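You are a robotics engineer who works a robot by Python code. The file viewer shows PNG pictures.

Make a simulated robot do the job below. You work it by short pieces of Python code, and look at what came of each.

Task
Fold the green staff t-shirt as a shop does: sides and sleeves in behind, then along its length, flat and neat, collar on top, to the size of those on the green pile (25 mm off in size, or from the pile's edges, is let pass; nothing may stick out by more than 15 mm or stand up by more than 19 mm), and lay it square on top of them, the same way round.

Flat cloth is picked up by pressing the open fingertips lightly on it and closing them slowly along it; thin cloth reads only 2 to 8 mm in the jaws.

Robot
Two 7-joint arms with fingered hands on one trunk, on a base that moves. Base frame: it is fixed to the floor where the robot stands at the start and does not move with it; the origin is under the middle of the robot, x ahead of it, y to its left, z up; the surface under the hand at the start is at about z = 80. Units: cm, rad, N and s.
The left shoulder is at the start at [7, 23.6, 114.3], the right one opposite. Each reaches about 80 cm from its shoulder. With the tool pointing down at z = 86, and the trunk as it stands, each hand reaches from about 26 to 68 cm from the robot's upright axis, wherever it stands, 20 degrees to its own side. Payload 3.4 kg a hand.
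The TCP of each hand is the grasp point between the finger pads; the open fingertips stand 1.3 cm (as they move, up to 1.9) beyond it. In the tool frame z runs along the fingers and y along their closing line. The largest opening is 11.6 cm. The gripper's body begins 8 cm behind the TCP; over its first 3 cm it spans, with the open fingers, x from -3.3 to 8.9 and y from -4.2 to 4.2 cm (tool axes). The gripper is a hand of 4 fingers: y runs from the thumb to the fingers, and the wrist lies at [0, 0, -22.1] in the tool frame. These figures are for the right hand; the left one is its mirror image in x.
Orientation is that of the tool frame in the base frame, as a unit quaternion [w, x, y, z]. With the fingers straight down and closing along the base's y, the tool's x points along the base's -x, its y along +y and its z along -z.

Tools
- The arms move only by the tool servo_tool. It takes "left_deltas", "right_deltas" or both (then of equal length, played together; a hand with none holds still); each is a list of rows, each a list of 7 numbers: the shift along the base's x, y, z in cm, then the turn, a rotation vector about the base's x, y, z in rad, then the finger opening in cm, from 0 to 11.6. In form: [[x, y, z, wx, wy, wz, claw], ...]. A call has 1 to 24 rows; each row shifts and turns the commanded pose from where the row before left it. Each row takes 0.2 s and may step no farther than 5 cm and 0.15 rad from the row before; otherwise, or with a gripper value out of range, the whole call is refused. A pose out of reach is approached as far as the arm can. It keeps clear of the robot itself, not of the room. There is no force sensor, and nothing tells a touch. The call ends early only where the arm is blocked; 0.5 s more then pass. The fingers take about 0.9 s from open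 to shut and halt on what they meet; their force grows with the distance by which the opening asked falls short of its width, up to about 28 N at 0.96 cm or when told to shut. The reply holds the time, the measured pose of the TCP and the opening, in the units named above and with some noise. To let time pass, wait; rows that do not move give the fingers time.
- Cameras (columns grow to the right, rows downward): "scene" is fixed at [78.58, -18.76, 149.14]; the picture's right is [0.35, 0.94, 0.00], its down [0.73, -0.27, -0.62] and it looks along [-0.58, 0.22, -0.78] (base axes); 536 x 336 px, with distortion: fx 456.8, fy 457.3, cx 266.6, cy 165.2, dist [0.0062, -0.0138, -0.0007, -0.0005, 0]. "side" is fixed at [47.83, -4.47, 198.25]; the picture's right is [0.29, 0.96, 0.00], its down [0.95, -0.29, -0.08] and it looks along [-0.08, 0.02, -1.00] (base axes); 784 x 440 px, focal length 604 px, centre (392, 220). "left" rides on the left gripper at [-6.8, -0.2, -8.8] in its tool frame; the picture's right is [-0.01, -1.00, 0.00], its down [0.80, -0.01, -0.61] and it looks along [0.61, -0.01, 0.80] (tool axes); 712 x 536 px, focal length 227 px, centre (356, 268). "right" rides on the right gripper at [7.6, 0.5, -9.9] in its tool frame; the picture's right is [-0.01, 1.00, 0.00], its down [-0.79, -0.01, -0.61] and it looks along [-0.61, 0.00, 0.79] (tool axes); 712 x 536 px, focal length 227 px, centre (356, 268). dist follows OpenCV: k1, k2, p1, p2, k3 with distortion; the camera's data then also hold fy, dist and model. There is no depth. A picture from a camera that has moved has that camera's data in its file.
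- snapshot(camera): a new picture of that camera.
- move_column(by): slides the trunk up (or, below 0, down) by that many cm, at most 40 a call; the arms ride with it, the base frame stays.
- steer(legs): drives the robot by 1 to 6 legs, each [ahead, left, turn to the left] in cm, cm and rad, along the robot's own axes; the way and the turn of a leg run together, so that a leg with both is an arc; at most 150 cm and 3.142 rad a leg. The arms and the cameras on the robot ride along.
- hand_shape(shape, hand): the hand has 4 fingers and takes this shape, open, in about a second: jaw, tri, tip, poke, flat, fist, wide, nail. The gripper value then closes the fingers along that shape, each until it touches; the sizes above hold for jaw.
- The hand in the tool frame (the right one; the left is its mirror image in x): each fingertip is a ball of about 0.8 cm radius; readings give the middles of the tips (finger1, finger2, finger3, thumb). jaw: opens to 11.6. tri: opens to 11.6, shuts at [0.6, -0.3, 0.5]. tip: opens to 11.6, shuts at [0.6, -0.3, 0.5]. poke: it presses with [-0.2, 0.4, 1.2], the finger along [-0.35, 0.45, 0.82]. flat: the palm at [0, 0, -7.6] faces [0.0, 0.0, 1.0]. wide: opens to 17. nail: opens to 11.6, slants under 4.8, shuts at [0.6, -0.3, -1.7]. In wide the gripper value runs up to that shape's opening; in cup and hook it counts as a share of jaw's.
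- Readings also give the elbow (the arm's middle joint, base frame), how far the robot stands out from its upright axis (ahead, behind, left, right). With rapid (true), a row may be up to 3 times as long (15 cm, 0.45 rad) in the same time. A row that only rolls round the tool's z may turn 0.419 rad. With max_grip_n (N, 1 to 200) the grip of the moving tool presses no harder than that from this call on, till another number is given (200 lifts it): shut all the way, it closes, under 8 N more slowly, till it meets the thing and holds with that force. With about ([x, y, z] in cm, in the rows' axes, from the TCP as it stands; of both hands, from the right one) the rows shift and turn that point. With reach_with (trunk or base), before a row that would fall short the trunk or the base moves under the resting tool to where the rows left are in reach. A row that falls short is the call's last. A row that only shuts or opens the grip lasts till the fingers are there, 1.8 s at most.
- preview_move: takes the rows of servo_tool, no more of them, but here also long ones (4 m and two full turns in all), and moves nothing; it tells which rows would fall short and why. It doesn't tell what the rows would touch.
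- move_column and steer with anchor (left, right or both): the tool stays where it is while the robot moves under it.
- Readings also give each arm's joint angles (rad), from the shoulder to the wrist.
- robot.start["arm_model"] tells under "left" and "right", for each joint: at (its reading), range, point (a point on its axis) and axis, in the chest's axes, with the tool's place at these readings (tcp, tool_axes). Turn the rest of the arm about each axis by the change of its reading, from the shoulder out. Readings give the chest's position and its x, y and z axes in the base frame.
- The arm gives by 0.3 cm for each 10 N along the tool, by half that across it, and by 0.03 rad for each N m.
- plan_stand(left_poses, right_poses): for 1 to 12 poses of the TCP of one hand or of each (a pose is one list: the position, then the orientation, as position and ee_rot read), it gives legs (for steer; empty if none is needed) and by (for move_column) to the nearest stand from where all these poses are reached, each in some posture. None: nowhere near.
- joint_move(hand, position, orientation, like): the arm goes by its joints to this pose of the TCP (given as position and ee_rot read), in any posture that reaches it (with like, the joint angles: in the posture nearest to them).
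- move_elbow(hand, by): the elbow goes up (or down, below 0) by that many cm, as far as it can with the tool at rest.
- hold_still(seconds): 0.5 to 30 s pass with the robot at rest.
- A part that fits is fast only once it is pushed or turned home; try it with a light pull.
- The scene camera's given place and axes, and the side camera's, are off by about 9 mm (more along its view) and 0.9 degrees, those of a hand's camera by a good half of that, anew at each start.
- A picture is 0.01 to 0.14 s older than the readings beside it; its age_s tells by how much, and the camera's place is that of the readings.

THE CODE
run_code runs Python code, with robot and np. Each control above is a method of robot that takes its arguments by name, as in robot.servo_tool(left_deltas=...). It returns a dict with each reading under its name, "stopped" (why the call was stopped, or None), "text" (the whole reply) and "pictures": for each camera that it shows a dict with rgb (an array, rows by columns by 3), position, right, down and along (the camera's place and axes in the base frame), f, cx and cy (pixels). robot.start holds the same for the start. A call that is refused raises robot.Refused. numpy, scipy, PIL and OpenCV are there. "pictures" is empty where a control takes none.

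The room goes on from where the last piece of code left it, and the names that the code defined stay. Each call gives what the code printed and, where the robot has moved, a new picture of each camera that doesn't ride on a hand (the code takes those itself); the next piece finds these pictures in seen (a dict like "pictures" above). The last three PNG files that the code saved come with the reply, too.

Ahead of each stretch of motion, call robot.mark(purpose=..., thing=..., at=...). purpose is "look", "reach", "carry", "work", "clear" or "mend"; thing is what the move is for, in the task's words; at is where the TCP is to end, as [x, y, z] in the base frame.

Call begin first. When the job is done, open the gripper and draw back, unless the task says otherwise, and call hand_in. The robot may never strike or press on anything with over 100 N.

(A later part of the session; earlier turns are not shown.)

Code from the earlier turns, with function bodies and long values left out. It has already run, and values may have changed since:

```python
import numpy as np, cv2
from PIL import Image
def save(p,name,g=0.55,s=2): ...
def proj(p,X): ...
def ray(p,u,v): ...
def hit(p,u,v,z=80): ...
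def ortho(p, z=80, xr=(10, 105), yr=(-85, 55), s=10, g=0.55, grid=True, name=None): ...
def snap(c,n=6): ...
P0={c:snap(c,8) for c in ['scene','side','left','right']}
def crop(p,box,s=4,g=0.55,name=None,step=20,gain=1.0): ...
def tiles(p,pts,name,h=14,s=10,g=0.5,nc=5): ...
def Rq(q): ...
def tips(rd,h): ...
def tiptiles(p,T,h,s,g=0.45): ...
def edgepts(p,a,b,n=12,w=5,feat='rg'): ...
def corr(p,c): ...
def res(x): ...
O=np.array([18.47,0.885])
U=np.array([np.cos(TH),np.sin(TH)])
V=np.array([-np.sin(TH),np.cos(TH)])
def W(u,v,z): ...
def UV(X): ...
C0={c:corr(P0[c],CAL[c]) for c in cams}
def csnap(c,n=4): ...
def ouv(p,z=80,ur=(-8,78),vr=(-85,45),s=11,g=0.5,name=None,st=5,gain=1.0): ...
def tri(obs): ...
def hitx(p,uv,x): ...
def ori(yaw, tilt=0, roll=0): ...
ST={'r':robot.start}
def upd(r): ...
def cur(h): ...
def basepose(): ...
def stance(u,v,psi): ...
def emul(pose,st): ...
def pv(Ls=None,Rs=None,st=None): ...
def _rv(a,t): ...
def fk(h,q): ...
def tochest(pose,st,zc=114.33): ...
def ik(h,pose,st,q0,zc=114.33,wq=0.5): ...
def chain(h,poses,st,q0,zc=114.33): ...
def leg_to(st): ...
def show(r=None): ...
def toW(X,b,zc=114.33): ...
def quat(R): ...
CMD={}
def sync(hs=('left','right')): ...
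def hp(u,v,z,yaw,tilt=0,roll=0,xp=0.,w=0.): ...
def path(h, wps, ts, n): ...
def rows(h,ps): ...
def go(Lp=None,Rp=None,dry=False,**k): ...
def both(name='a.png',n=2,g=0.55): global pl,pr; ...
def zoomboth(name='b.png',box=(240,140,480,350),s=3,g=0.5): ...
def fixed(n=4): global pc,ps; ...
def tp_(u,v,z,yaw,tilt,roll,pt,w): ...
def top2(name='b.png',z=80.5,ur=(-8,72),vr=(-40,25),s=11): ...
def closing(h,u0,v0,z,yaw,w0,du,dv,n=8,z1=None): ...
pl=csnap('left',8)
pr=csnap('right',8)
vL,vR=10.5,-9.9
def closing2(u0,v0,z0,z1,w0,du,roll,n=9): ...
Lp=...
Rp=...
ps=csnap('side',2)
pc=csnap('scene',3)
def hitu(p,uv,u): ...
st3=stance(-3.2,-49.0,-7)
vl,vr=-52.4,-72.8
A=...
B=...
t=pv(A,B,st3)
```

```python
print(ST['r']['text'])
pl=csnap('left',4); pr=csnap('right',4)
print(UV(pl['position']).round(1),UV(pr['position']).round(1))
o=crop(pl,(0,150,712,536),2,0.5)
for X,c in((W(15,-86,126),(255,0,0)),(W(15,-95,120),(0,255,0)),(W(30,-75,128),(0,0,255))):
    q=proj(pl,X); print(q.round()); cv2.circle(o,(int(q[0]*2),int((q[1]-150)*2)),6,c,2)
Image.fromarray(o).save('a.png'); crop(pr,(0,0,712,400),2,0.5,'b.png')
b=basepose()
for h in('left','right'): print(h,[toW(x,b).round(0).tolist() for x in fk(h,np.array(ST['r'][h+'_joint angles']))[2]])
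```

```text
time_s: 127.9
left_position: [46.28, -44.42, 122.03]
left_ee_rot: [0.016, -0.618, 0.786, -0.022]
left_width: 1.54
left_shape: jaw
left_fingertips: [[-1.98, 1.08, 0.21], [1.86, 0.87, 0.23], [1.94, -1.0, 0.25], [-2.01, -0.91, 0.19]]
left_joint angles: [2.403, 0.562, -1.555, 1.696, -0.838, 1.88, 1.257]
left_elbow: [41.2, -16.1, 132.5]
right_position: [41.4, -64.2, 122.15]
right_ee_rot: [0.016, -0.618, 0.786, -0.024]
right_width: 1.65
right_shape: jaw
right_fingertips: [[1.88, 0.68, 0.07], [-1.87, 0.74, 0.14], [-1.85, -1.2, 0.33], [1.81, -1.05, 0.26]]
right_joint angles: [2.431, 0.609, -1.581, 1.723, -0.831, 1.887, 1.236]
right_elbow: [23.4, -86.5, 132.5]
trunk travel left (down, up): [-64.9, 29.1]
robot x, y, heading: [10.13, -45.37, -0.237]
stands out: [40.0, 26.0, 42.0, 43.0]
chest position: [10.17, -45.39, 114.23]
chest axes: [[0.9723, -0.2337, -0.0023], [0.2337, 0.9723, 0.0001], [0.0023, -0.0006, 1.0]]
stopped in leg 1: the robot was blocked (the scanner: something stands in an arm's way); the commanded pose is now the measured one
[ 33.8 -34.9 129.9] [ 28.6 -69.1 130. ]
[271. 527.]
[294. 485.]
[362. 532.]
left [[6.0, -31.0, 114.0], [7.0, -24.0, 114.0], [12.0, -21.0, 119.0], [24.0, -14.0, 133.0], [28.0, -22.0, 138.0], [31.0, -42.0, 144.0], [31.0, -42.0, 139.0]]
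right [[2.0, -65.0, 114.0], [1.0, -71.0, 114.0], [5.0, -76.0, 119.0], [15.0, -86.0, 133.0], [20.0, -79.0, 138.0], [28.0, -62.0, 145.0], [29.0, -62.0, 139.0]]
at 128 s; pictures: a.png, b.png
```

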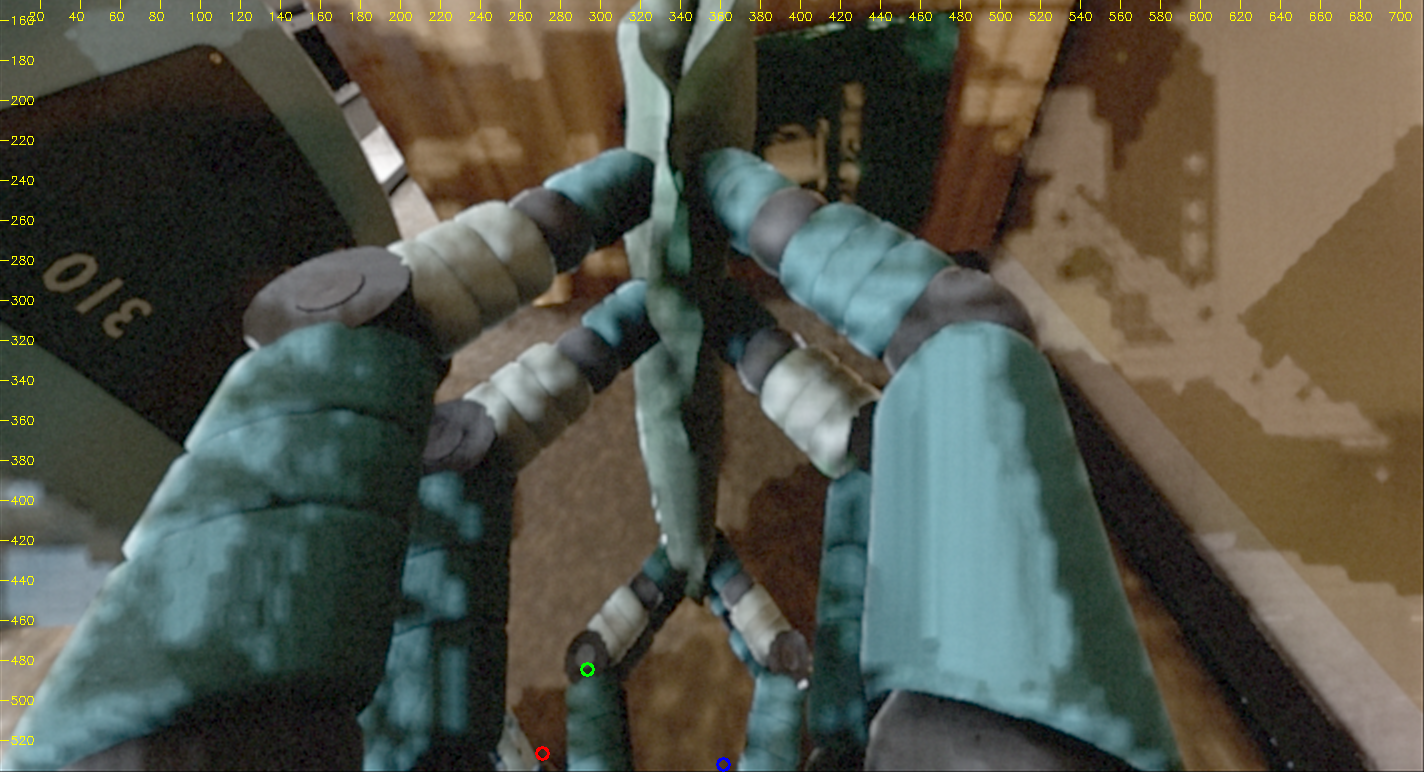

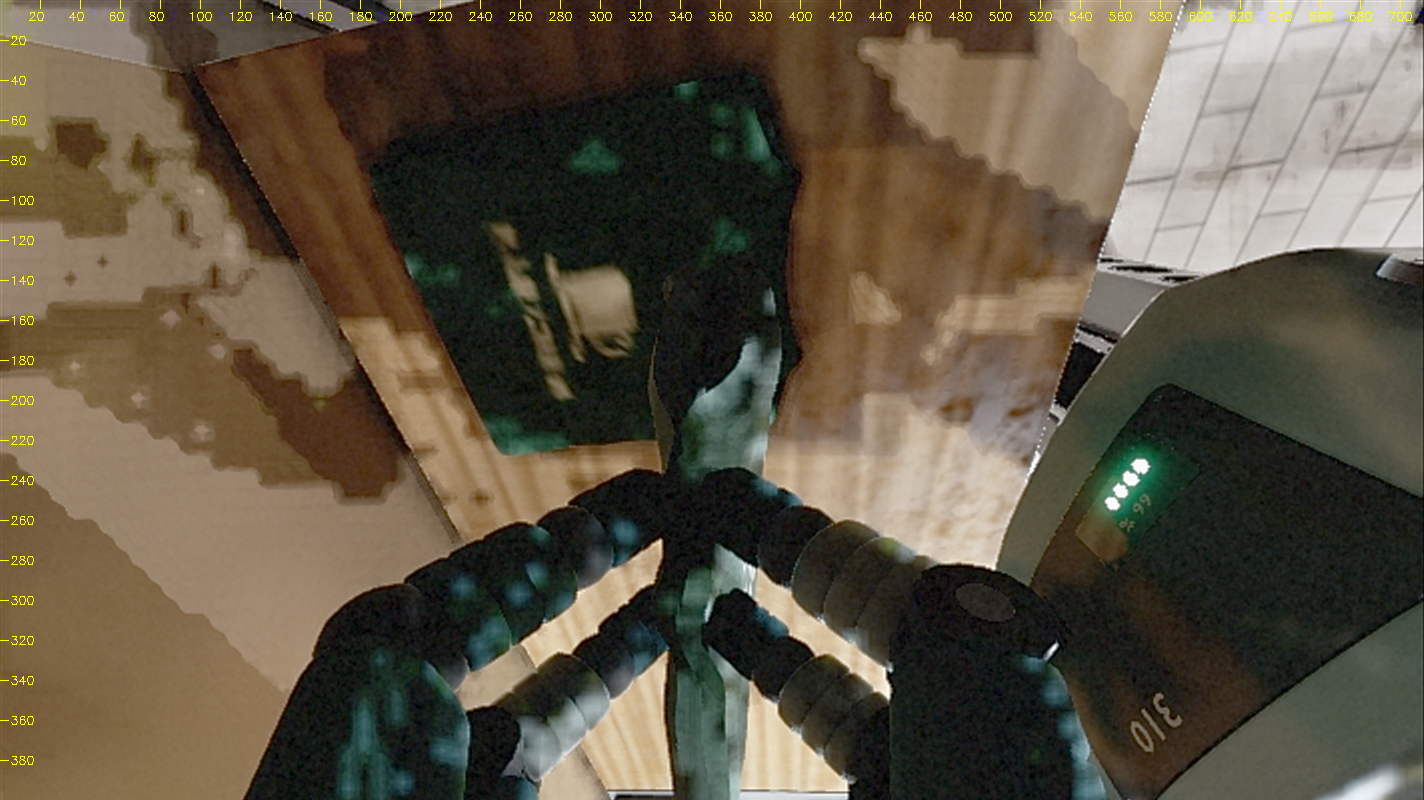

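```python
crop(P0['side'],(0,0,200,220),4,0.5,'a.png'); ps=csnap('side',1)
for q in [(84,168),(82,150)]: print('wall foot',UV(hit(C0['side'],*q,0)).round(1))
# corner post edge (vertical line) seen from two places
def uvray(p,q): d=ray(p,*q); return UV(p['position'])[:2],np.array([d[:2]@U,d[:2]@V])
for q in [(560,420),(620,510)]:
    o,d=uvray(pl,q); print('left cam bearing',o.round(1),(d/abs(d[0])).round(3),' v at u=70,73:',[(o[1]+d[1]*(u-o[0])/d[0]).round(1) for u in(70,73)])
def elbow_worst(st,poses,zc=114.23):
    out=[]
    for h,ps_ in poses.items():
        sh=toW(np.array([6.75,23.6 if h=='left' else -23.6,0]),st,zc); row=[]
        for P_ in ps_:
            w=UV(P_[0]+P_[1].apply([0,0,-22.1])); D=w-sh; d=np.linalg.norm(D); a=(27.5**2-30.5**2+d*d)/(2*d); rad=np.sqrt(max(0,27.5**2-a*a))
            n=D/d; row.append((round(d,1),round(sh[1]+a*n[1]-rad*np.sqrt(1-n[1]**2),1)) if h=='right' else round(d,1))
        out.append(row)
    return out
def lay(v,re): return [hp(23,v,118,90,0,0),hp(23,v,113.7,90,0,0),hp(29,v,113.7,90,0,0),hp(42,v,102,90,0,re*.4),hp(58.5,v,85.5,90,0,re)]
for s_,re in (((-3.5,-37,-13),-20),((-3.5,-35,-14),-24),((-4,-34,-16),-25),((-3.5,-38,-12),-17)):
    st_=stance(*s_); print(s_,re,[[ (tuple(float(y) for y in x) if isinstance(x,tuple) else float(x)) for x in r_] for r_ in elbow_worst(st_,{'left':lay(vl,re),'right':lay(vr,re)})]); print('   ',pv(lay(vl,re),lay(vr,re),st_))
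```

```text
wall foot [-24.9 -97.8   0. ]
wall foot [-31.1 -97.6   0. ]
left cam bearing [ 33.8 -34.9] [ 1.    -1.585]  v at u=70,73: [np.float64(-92.2), np.float64(-97.0)]
left cam bearing [ 33.8 -34.9] [ 1.    -1.589]  v at u=70,73: [np.float64(-92.4), np.float64(-97.1)]
(-3.5, -37, -13) -20 [[47.6, 45.4, 47.7, 48.9, 56.7], [(38.2, -87.3), (35.4, -88.1), (39.9, -86.7), (43.8, -85.0), (54.7, -76.2)]]
    every row is in reach
(-3.5, -35, -14) -24 [[48.9, 46.7, 48.9, 49.6, 56.6], [(39.1, -85.5), (36.4, -86.3), (40.8, -84.9), (44.1, -83.5), (54.2, -75.7)]]
    every row is in reach
(-4, -34, -16) -25 [[49.3, 47.1, 49.3, 49.8, 56.6], [(40.4, -84.3), (37.7, -85.1), (42.2, -83.7), (45.6, -82.1), (55.5, -73.5)]]
    every row is in reach
(-3.5, -38, -12) -17 [[47.1, 44.9, 47.2, 48.9, 57.3], [(37.6, -88.2), (34.8, -89.0), (39.3, -87.6), (43.6, -85.7), (55.1, -76.2)]]
    every row is in reach
at 128 s; pictures: scene, side, a.png
```

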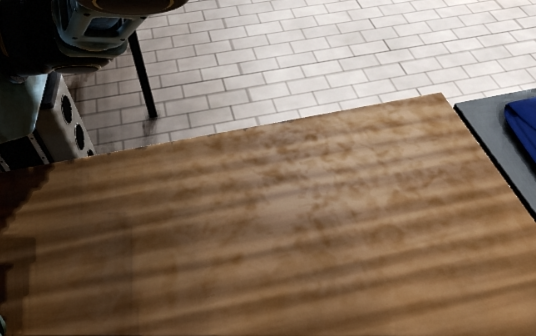

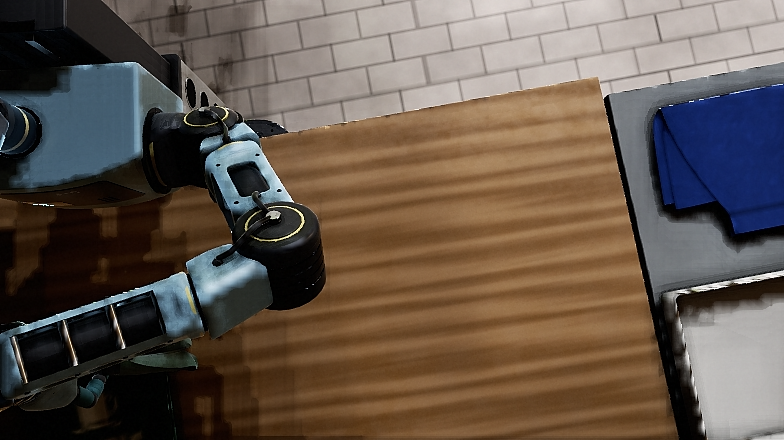

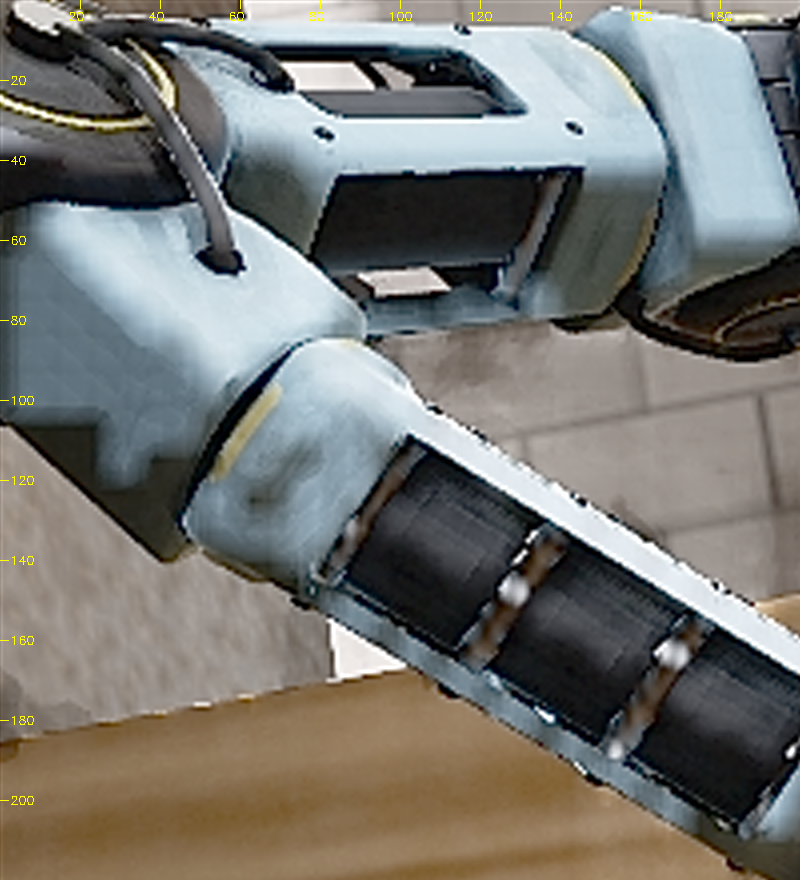

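```python
st4=stance(-3.7,-35.8,-13.5)
robot.mark(purpose='carry',thing='folded green t-shirt',at=W(58.5,vl,86).round(1).tolist())
r=upd(robot.steer(legs=[leg_to(st4)],anchor='both')); show(); sync()
for h in CMD: CMD[h]=(CMD[h][0],CMD[h][1],0.)
if not r['stopped']:
    Lp=path('left',[hp(27,-48.5,121.3,87,0,-1),hp(23,vl,119.5,90,0,0)],[.5,1],14)
    Rp=path('right',[hp(26,-68.85,121.3,87,0,-1),hp(23,vr,119.5,90,0,0)],[.5,1],14)
    print(elbow_worst(basepose(),{'right':Rp[3::2]}))
    go(Lp,Rp,dry=True)
```

```text
t 130.9 stopped None base uv [ -3.9 -36.1] psi -13.5 chest z 114.23
left [ 32.71 -42.07 122.02] w 1.53 q [ 2.39  0.31 -1.58  1.48 -0.85  1.84  1.37] elb [ 28. -13. 134.]
   tips [[31.9, -39.97, 121.76], [31.62, -43.8, 121.74], [33.46, -44.12, 121.82], [33.88, -40.19, 121.88]]
right [ 30.1  -62.29 122.12] w 1.65 q [ 2.36  0.74 -1.58  1.66 -0.96  1.97  0.93] elb [  9. -80. 130.]
   tips [[29.19, -64.06, 122.01], [29.62, -60.34, 121.93], [31.55, -60.61, 121.87], [30.92, -64.22, 121.93]]
[[(np.float64(42.4), np.float64(-82.8)), (np.float64(42.1), np.float64(-83.6)), (np.float64(41.7), np.float64(-84.3)), (np.float64(41.1), np.float64(-85.0)), (np.float64(40.5), np.float64(-85.6)), (np.float64(39.9), np.float64(-86.1))]]
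left max step 1.42 0.012
right max step 1.28 0.013
every row is in reach
at 131 s; pictures: scene, side
```

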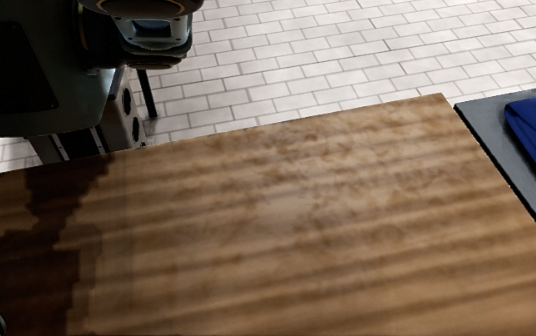

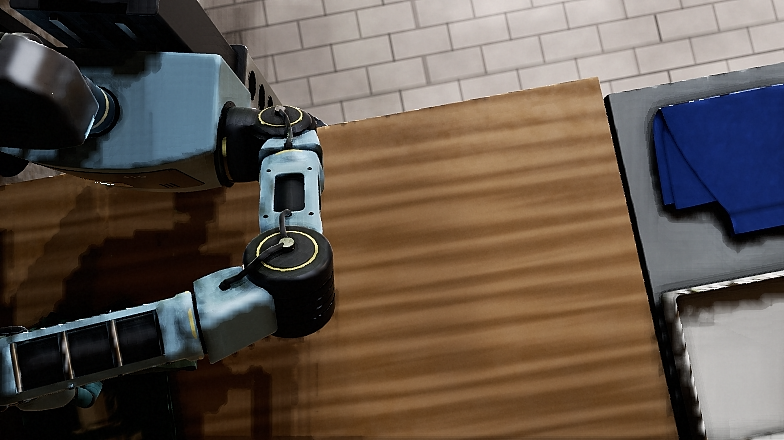

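```python
vl,vr=-52.1,-72.5
Lp=path('left',[hp(27,-48.3,121.3,87,0,-1),hp(23,vl,119.5,90,0,0)],[.5,1],15)
Rp=path('right',[hp(26,-68.65,121.3,87,0,-1),hp(23,vr,119.5,90,0,0)],[.5,1],15)
r=go(Lp,Rp); both(n=2,g=0.45); ps=csnap('side',2)
Image.fromarray(np.hstack([ouv(ps,82.8,(10,65),(-85,-40),10,g=0.38),ouv(pl,82.8,(10,65),(-85,-40),10,g=0.45),ouv(pr,82.8,(10,65),(-85,-40),10,g=0.42)])).save('b.png')
```

```text
t 137.0 stopped None base uv [ -3.9 -36.1] psi -13.5 chest z 114.22
left [ 23.11 -51.94 120.01] w 1.53 q [ 2.44 -0.02 -1.55  1.35 -0.72  1.74  1.69] elb [ 25. -22. 135.]
   tips [[22.03, -49.96, 119.8], [22.24, -53.8, 119.78], [24.11, -53.89, 119.76], [24.02, -49.94, 119.82]]
right [ 23.03 -72.42 119.96] w 1.63 q [ 2.74  1.08 -2.02  1.84 -0.9   2.01  0.56] elb [ -1. -84. 128.]
   tips [[22.34, -74.29, 119.89], [22.3, -70.54, 119.82], [24.11, -70.48, 119.67], [24.07, -74.23, 119.7]]
  err left [0.13 0.14 0.01] [-0.    -0.003 -0.002]
  err right [ 0.04  0.08 -0.04] [ 0.     0.003 -0.005]
at 138 s; pictures: scene, side, a.png, b.png
```

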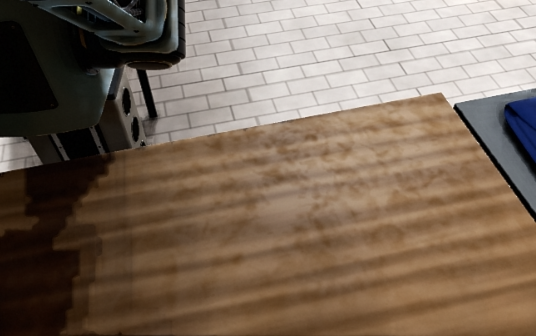

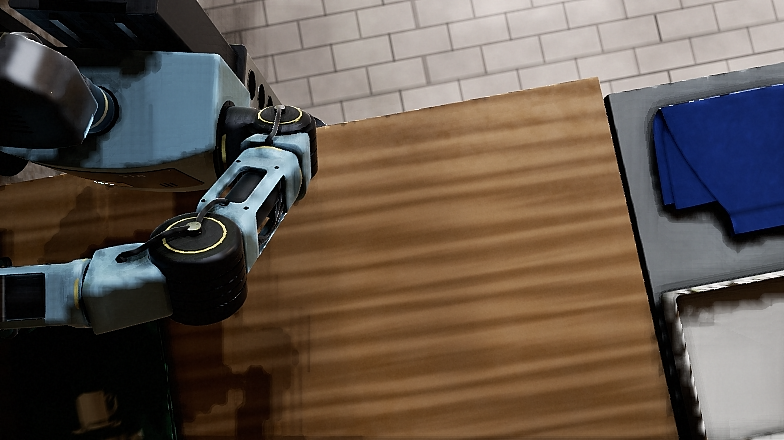

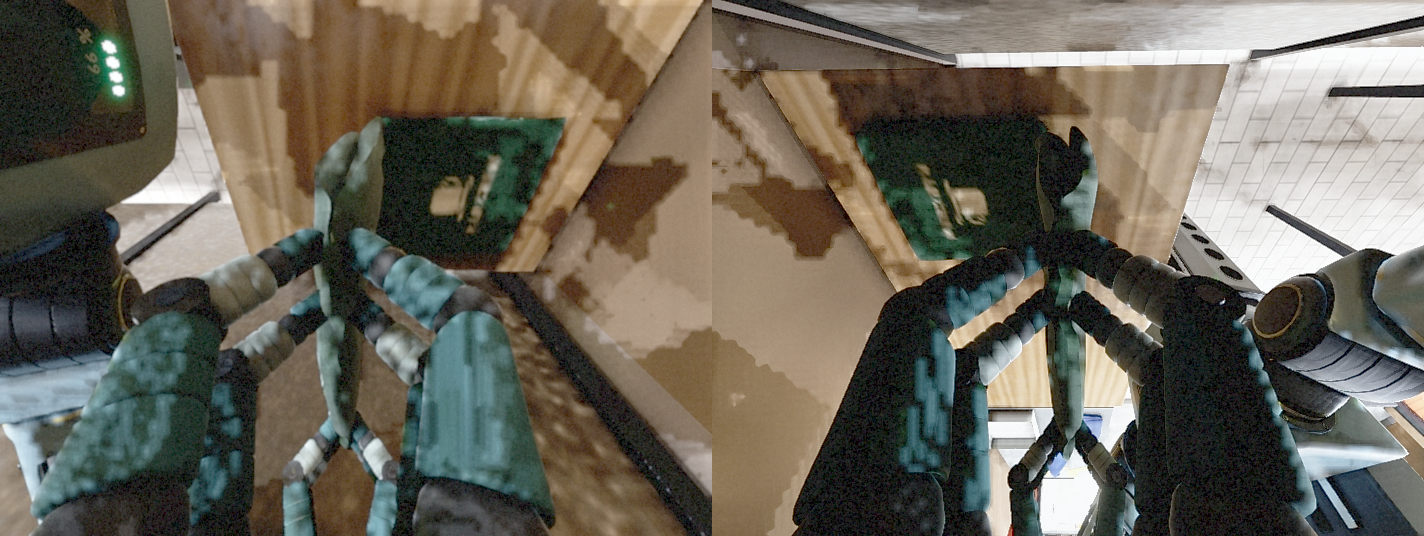

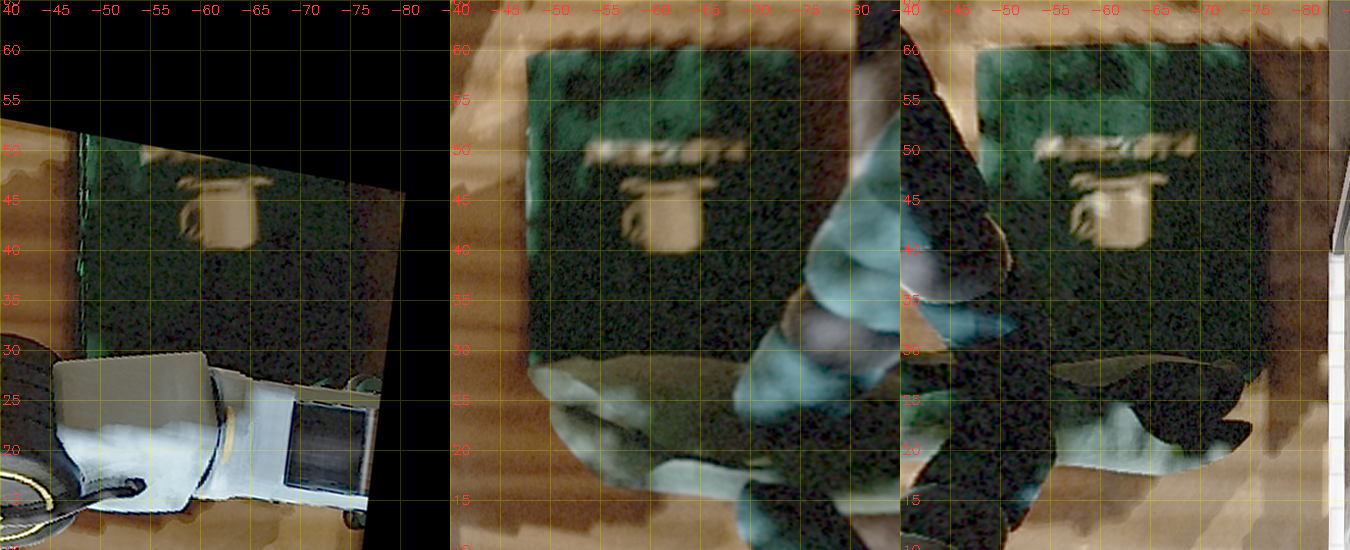

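```python
vl,vr=-51.85,-72.25
def L1(v): return [hp(21,v,116.5,90,0,0),hp(22,v,114.1,90,0,0),hp(29.3,v,113.9,90,0,-1),hp(36,v,107.3,90,0,-5)]
ts=[.2,.33,.66,1]
Lp=path('left',L1(vl),ts,24); Rp=path('right',L1(vr),ts,24)
print([(float(a),float(b_)) for a,b_ in elbow_worst(basepose(),{'right':Rp[1::3]})[0]])
go(Lp,Rp,dry=True)
r=go(Lp,Rp); both(n=3,g=0.45); ps=csnap('side',3)
Image.fromarray(np.hstack([ouv(ps,82.8,(10,65),(-85,-40),10,g=0.38),ouv(pl,82.8,(10,65),(-85,-40),10,g=0.45),ouv(pr,82.8,(10,65),(-85,-40),10,g=0.42)])).save('b.png')
```

```text
[(38.1, -86.6), (36.3, -87.1), (35.5, -87.3), (36.9, -86.9), (39.2, -86.2), (41.0, -85.5), (41.5, -85.3), (41.6, -85.2)]
left max step 1.42 0.009
right max step 1.42 0.009
every row is in reach
t 147.4 stopped None base uv [ -3.9 -36.1] psi -13.5 chest z 114.3
left [ 36.03 -51.74 107.77] w 1.53 q [ 2.2   0.05 -1.79  1.42 -1.01  1.5   1.52] elb [ 30. -21. 130.]
   tips [[34.97, -49.77, 107.46], [35.19, -53.61, 107.47], [37.05, -53.68, 107.61], [36.95, -49.73, 107.65]]
right [ 36.02 -72.19 107.75] w 1.63 q [ 2.4   0.93 -2.12  1.76 -1.13  1.56  0.47] elb [  6. -83. 127.]
   tips [[35.35, -74.07, 107.62], [35.29, -70.32, 107.55], [37.1, -70.24, 107.55], [37.09, -73.99, 107.58]]
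  err left [ 0.09  0.1  -0.03] [-0.003  0.002  0.002]
  err right [ 0.07  0.06 -0.05] [-0.001  0.002  0.002]
at 148 s; pictures: scene, side, a.png, b.png
```

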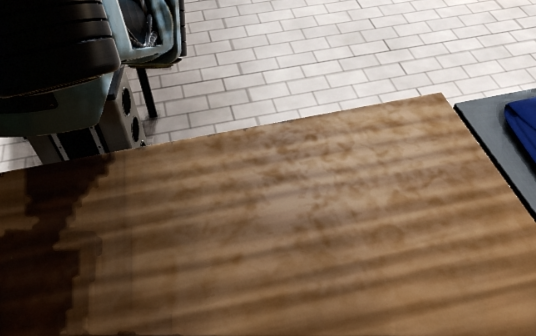

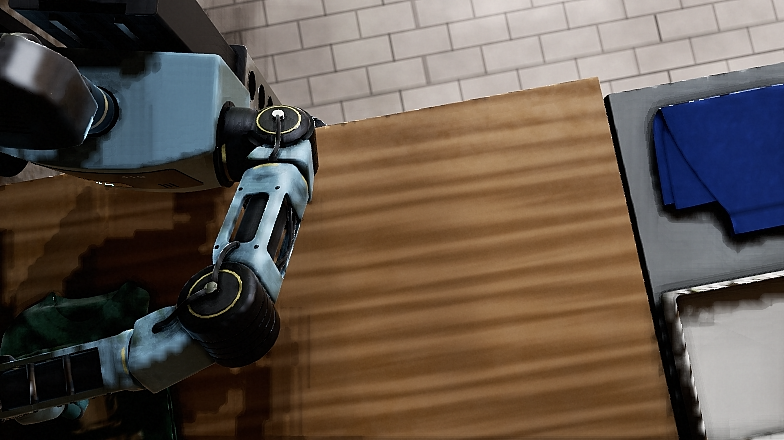

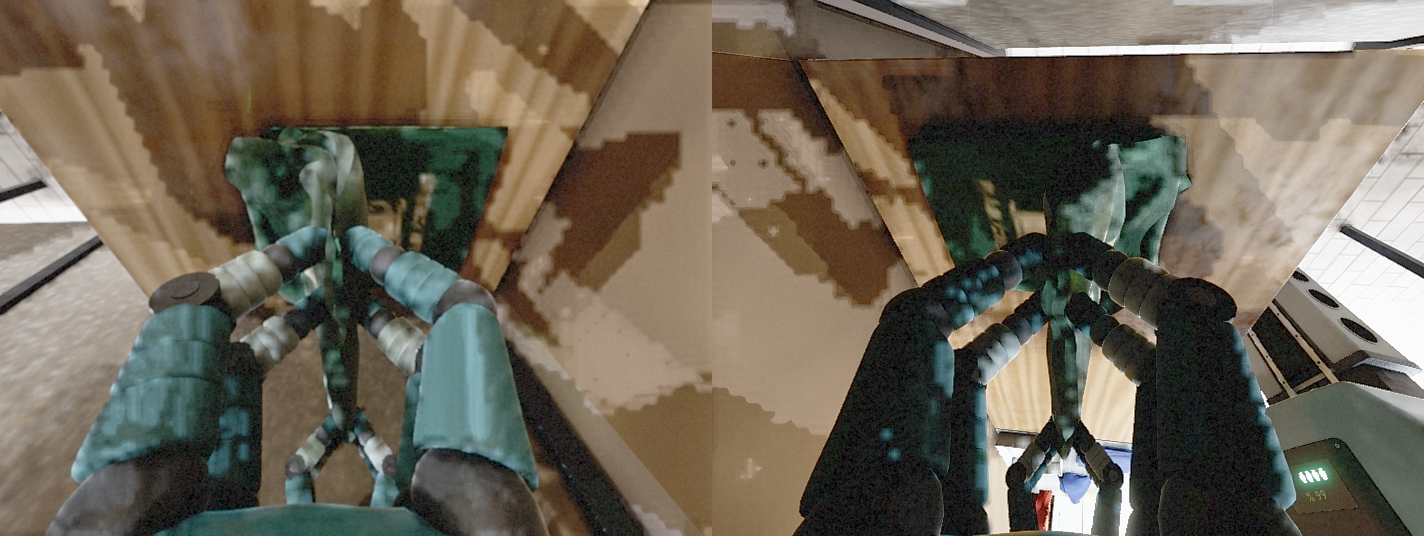

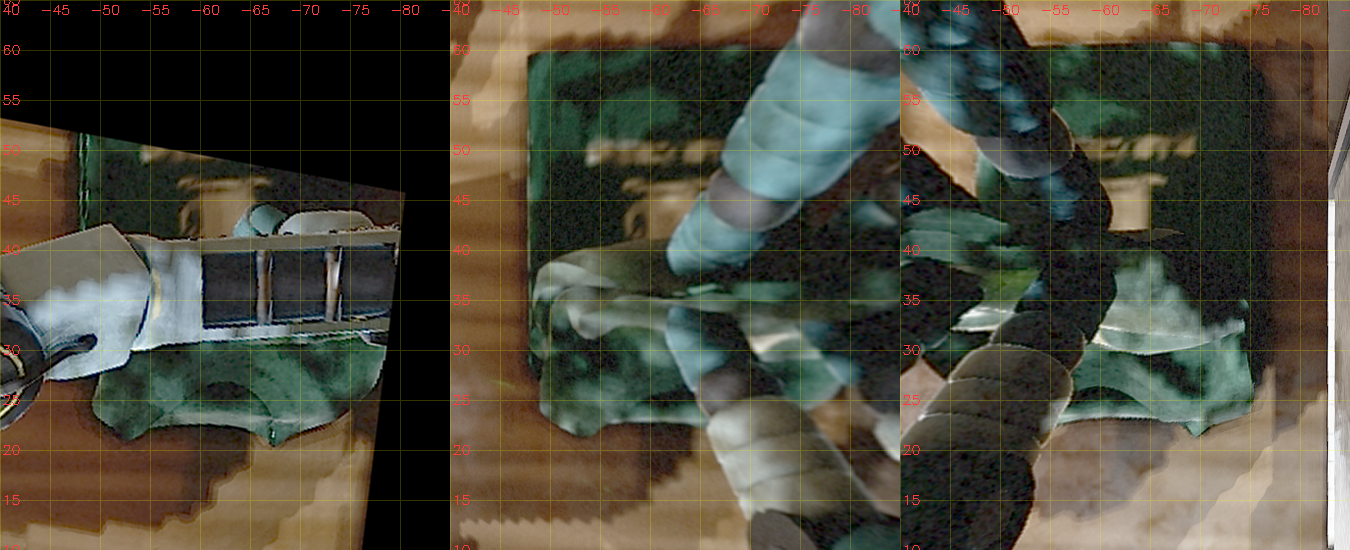

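```python
pl=csnap('left',4); pr=csnap('right',4); ps=csnap('side',4)
Image.fromarray(np.hstack([crop(pl,(210,110,380,320),4,0.42),crop(pr,(330,110,500,320),4,0.38)])).save('a.png')
Image.fromarray(np.vstack([crop(ps,(0,270,190,370),6,0.38),crop(P0['side'],(0,270,190,370),6,0.42)])).save('b.png')
```

```text
at 148 s; pictures: a.png, b.png
```

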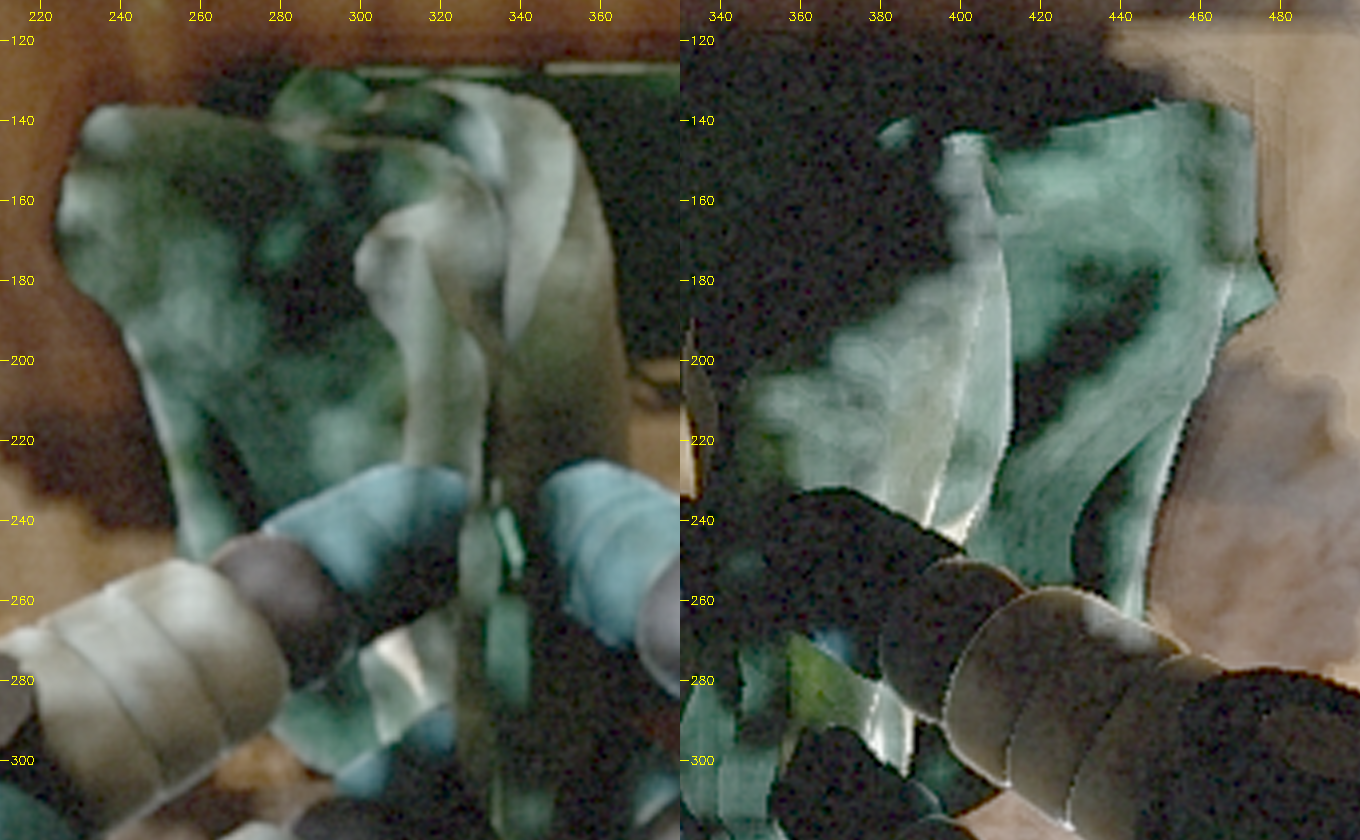

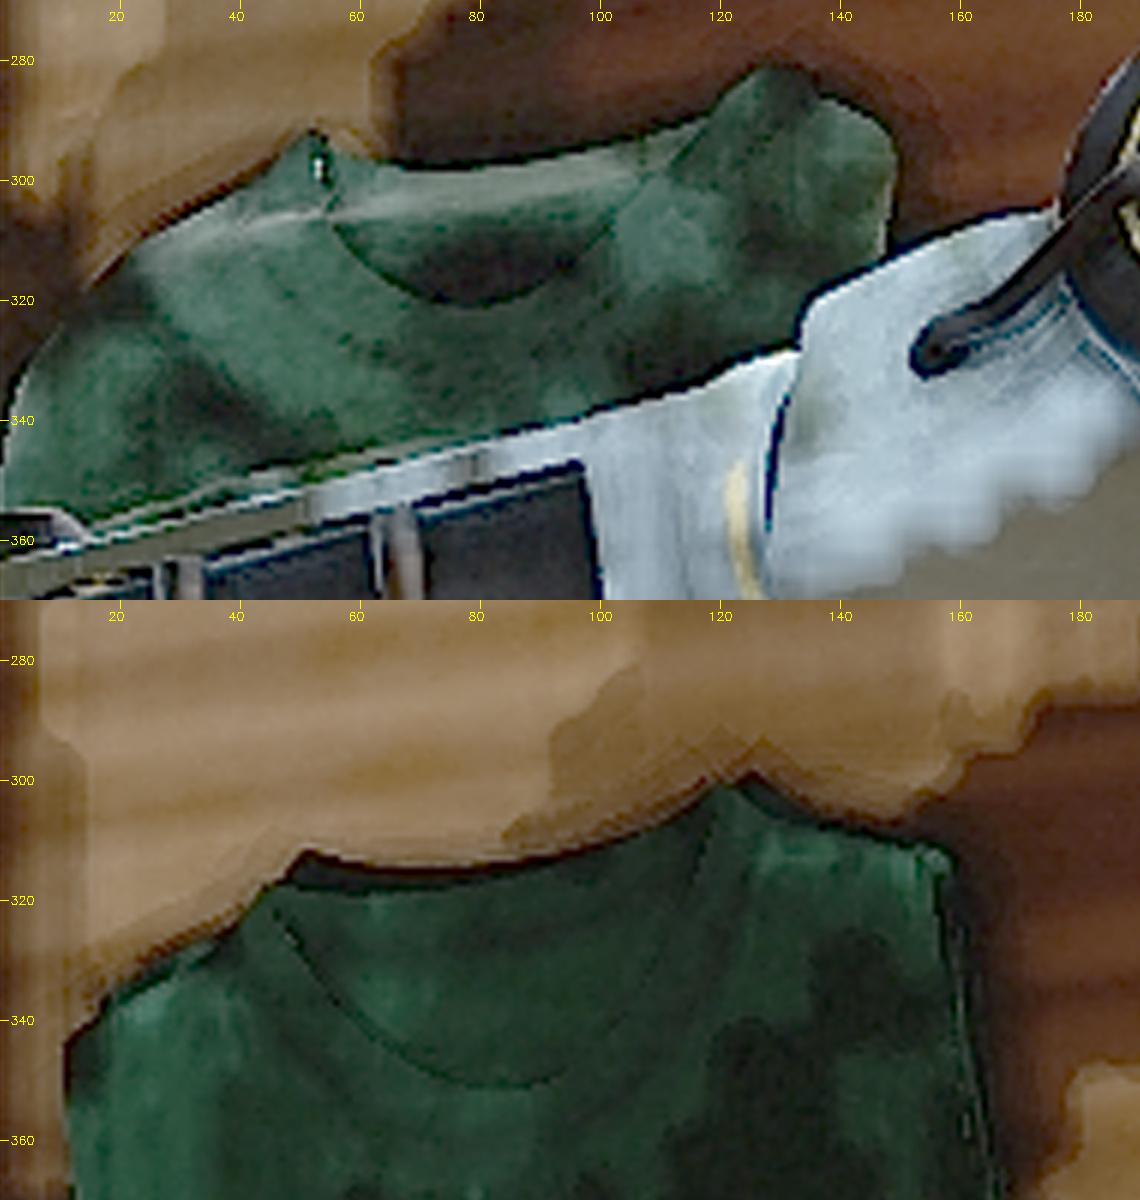

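```python
def L2(v): return [hp(41,v,108.5,90,0,-5)]
Lp=path('left',L2(vl),[1],8); Rp=path('right',L2(vr),[1],8)
r=go(Lp,Rp); both(n=2,g=0.45); ps=csnap('side',3)
def cmp3(name='b.png',z=82.8,ur=(15,65),s=10):
    Image.fromarray(np.hstack([ouv(ps,z,ur,(-85,-40),s,g=0.38),ouv(pl,z,ur,(-85,-40),s,g=0.45),ouv(pr,z,ur,(-85,-40),s,g=0.42)])).save(name)
cmp3()
Image.fromarray(np.vstack([crop(ps,(0,270,190,370),6,0.38),crop(P0['side'],(0,270,190,370),6,0.42)])).save('c.png')
```

```text
t 150.3 stopped None base uv [ -3.9 -36.1] psi -13.5 chest z 114.3
left [ 41.04 -51.73 108.97] w 1.53 q [ 2.16  0.02 -1.81  1.22 -1.03  1.56  1.37] elb [ 30. -22. 129.]
   tips [[39.98, -49.76, 108.65], [40.2, -53.6, 108.67], [42.06, -53.67, 108.82], [42.09, -49.78, 109.0]]
right [ 41.04 -72.13 108.98] w 1.63 q [ 2.31  0.76 -2.08  1.5  -1.11  1.56  0.39] elb [ 10. -81. 128.]
   tips [[40.37, -74.02, 108.85], [40.32, -70.27, 108.77], [42.32, -70.26, 108.86], [42.11, -73.94, 108.82]]
  err left [ 0.1   0.11 -0.03] [-0.005 -0.005  0.002]
  err right [ 0.1   0.1  -0.02] [-0.001 -0.003  0.001]
at 152 s; pictures: scene, side, a.png, b.png, c.png
```

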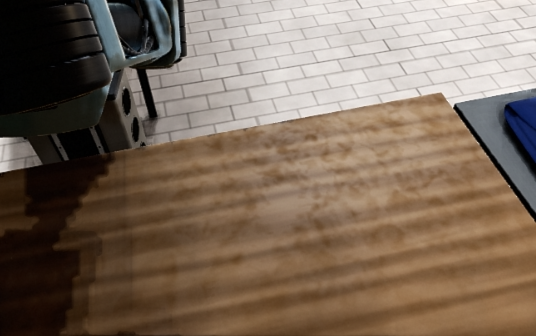

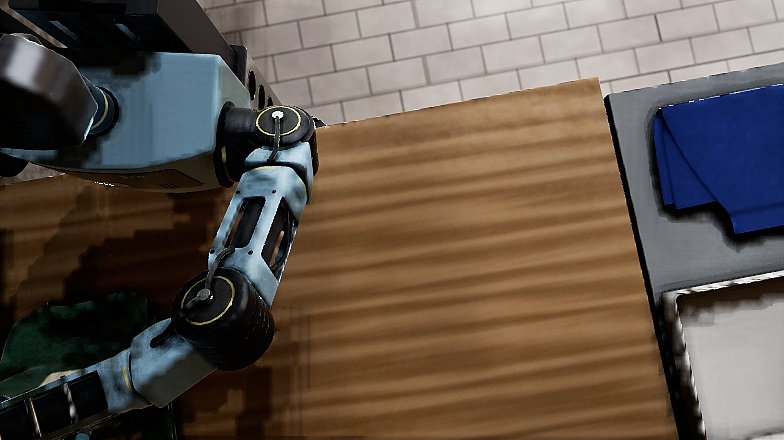

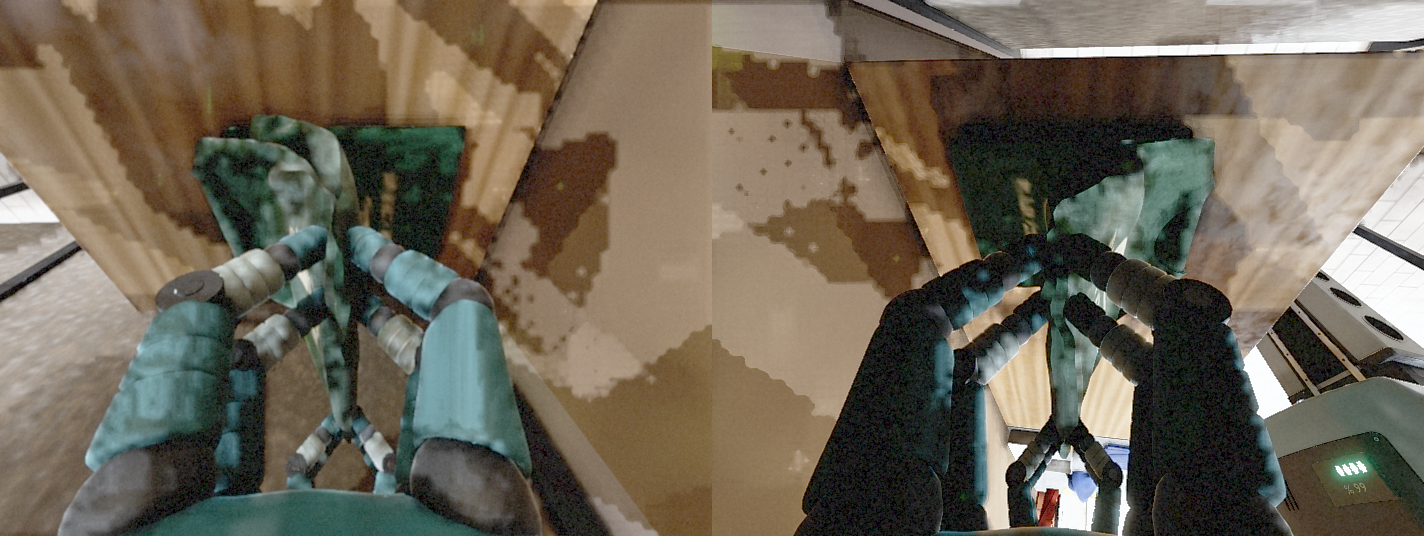

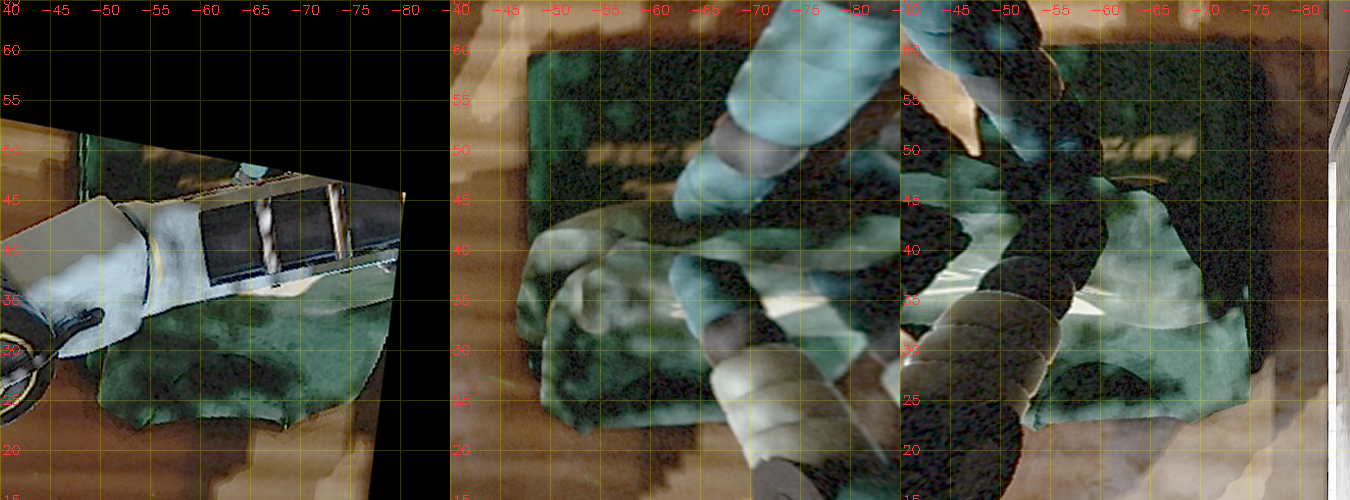

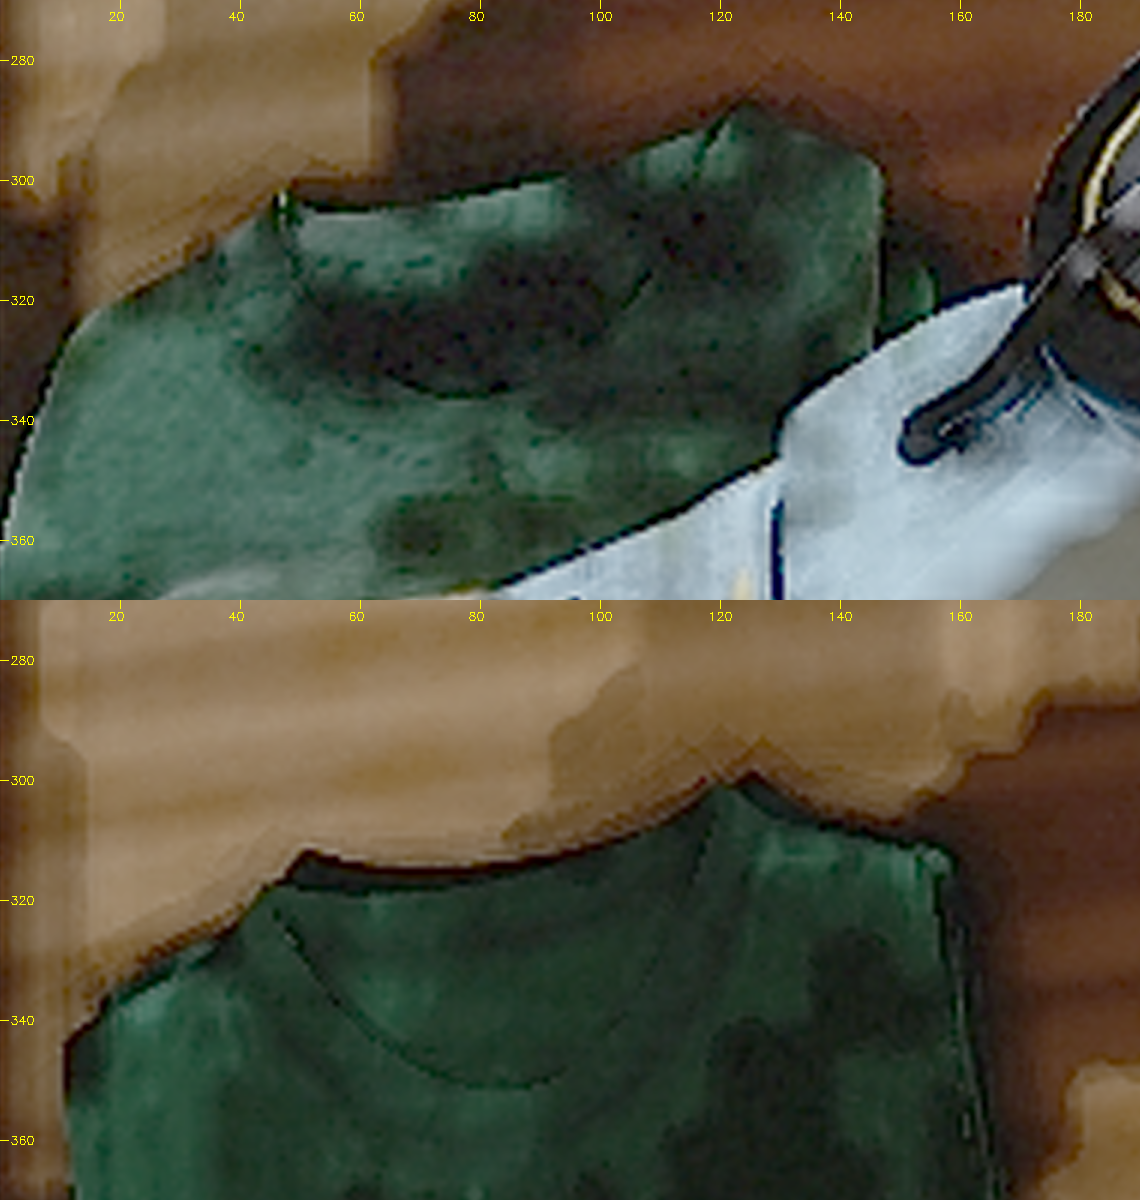

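```python
vl,vr=-52.1,-72.5
def L3(v): return [hp(43.3,v,108.0,90,0,-6),hp(50,v,97.5,90,0,-13),hp(56.5,v,88.3,90,0,-19)]
Lp=path('left',L3(vl),[.2,.6,1],20); Rp=path('right',L3(vr),[.2,.6,1],20)
print([(float(a),float(b_)) for a,b_ in elbow_worst(basepose(),{'right':Rp[1::3]})[0]])
r=go(Lp,Rp); both(n=3,g=0.45); ps=csnap('side',3); cmp3(z=84,ur=(15,68))
Image.fromarray(np.vstack([crop(ps,(0,280,200,440),4,0.38),crop(P0['side'],(0,280,200,440),4,0.42)])).save('c.png')
```

```text
[(47.3, -82.3), (48.3, -81.7), (48.6, -81.5), (49.2, -81.1), (50.3, -80.2), (51.8, -78.9), (53.5, -77.1)]
t 156.6 stopped None base uv [ -3.9 -36.1] psi -13.5 chest z 114.17
left [ 56.46 -51.97  88.71] w 1.51 q [ 1.74 -0.14 -2.13  0.83 -1.36  1.13  1.2 ] elb [ 33. -27. 117.]
   tips [[55.5, -50.0, 88.15], [55.78, -53.85, 88.25], [57.65, -53.86, 88.81], [57.43, -50.07, 88.88]]
right [ 56.43 -72.37  88.72] w 1.6 q [ 1.76  0.47 -2.12  1.04 -1.27  0.95  0.28] elb [ 20. -76. 118.]
   tips [[55.93, -74.24, 88.44], [55.77, -70.44, 88.43], [57.7, -70.5, 88.91], [57.64, -74.18, 88.96]]
  err left [ 0.14  0.12 -0.06] [-0.005 -0.001  0.004]
  err right [ 0.11  0.12 -0.05] [ 0.001 -0.    -0.004]
at 157 s; pictures: scene, side, a.png, b.png, c.png
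```

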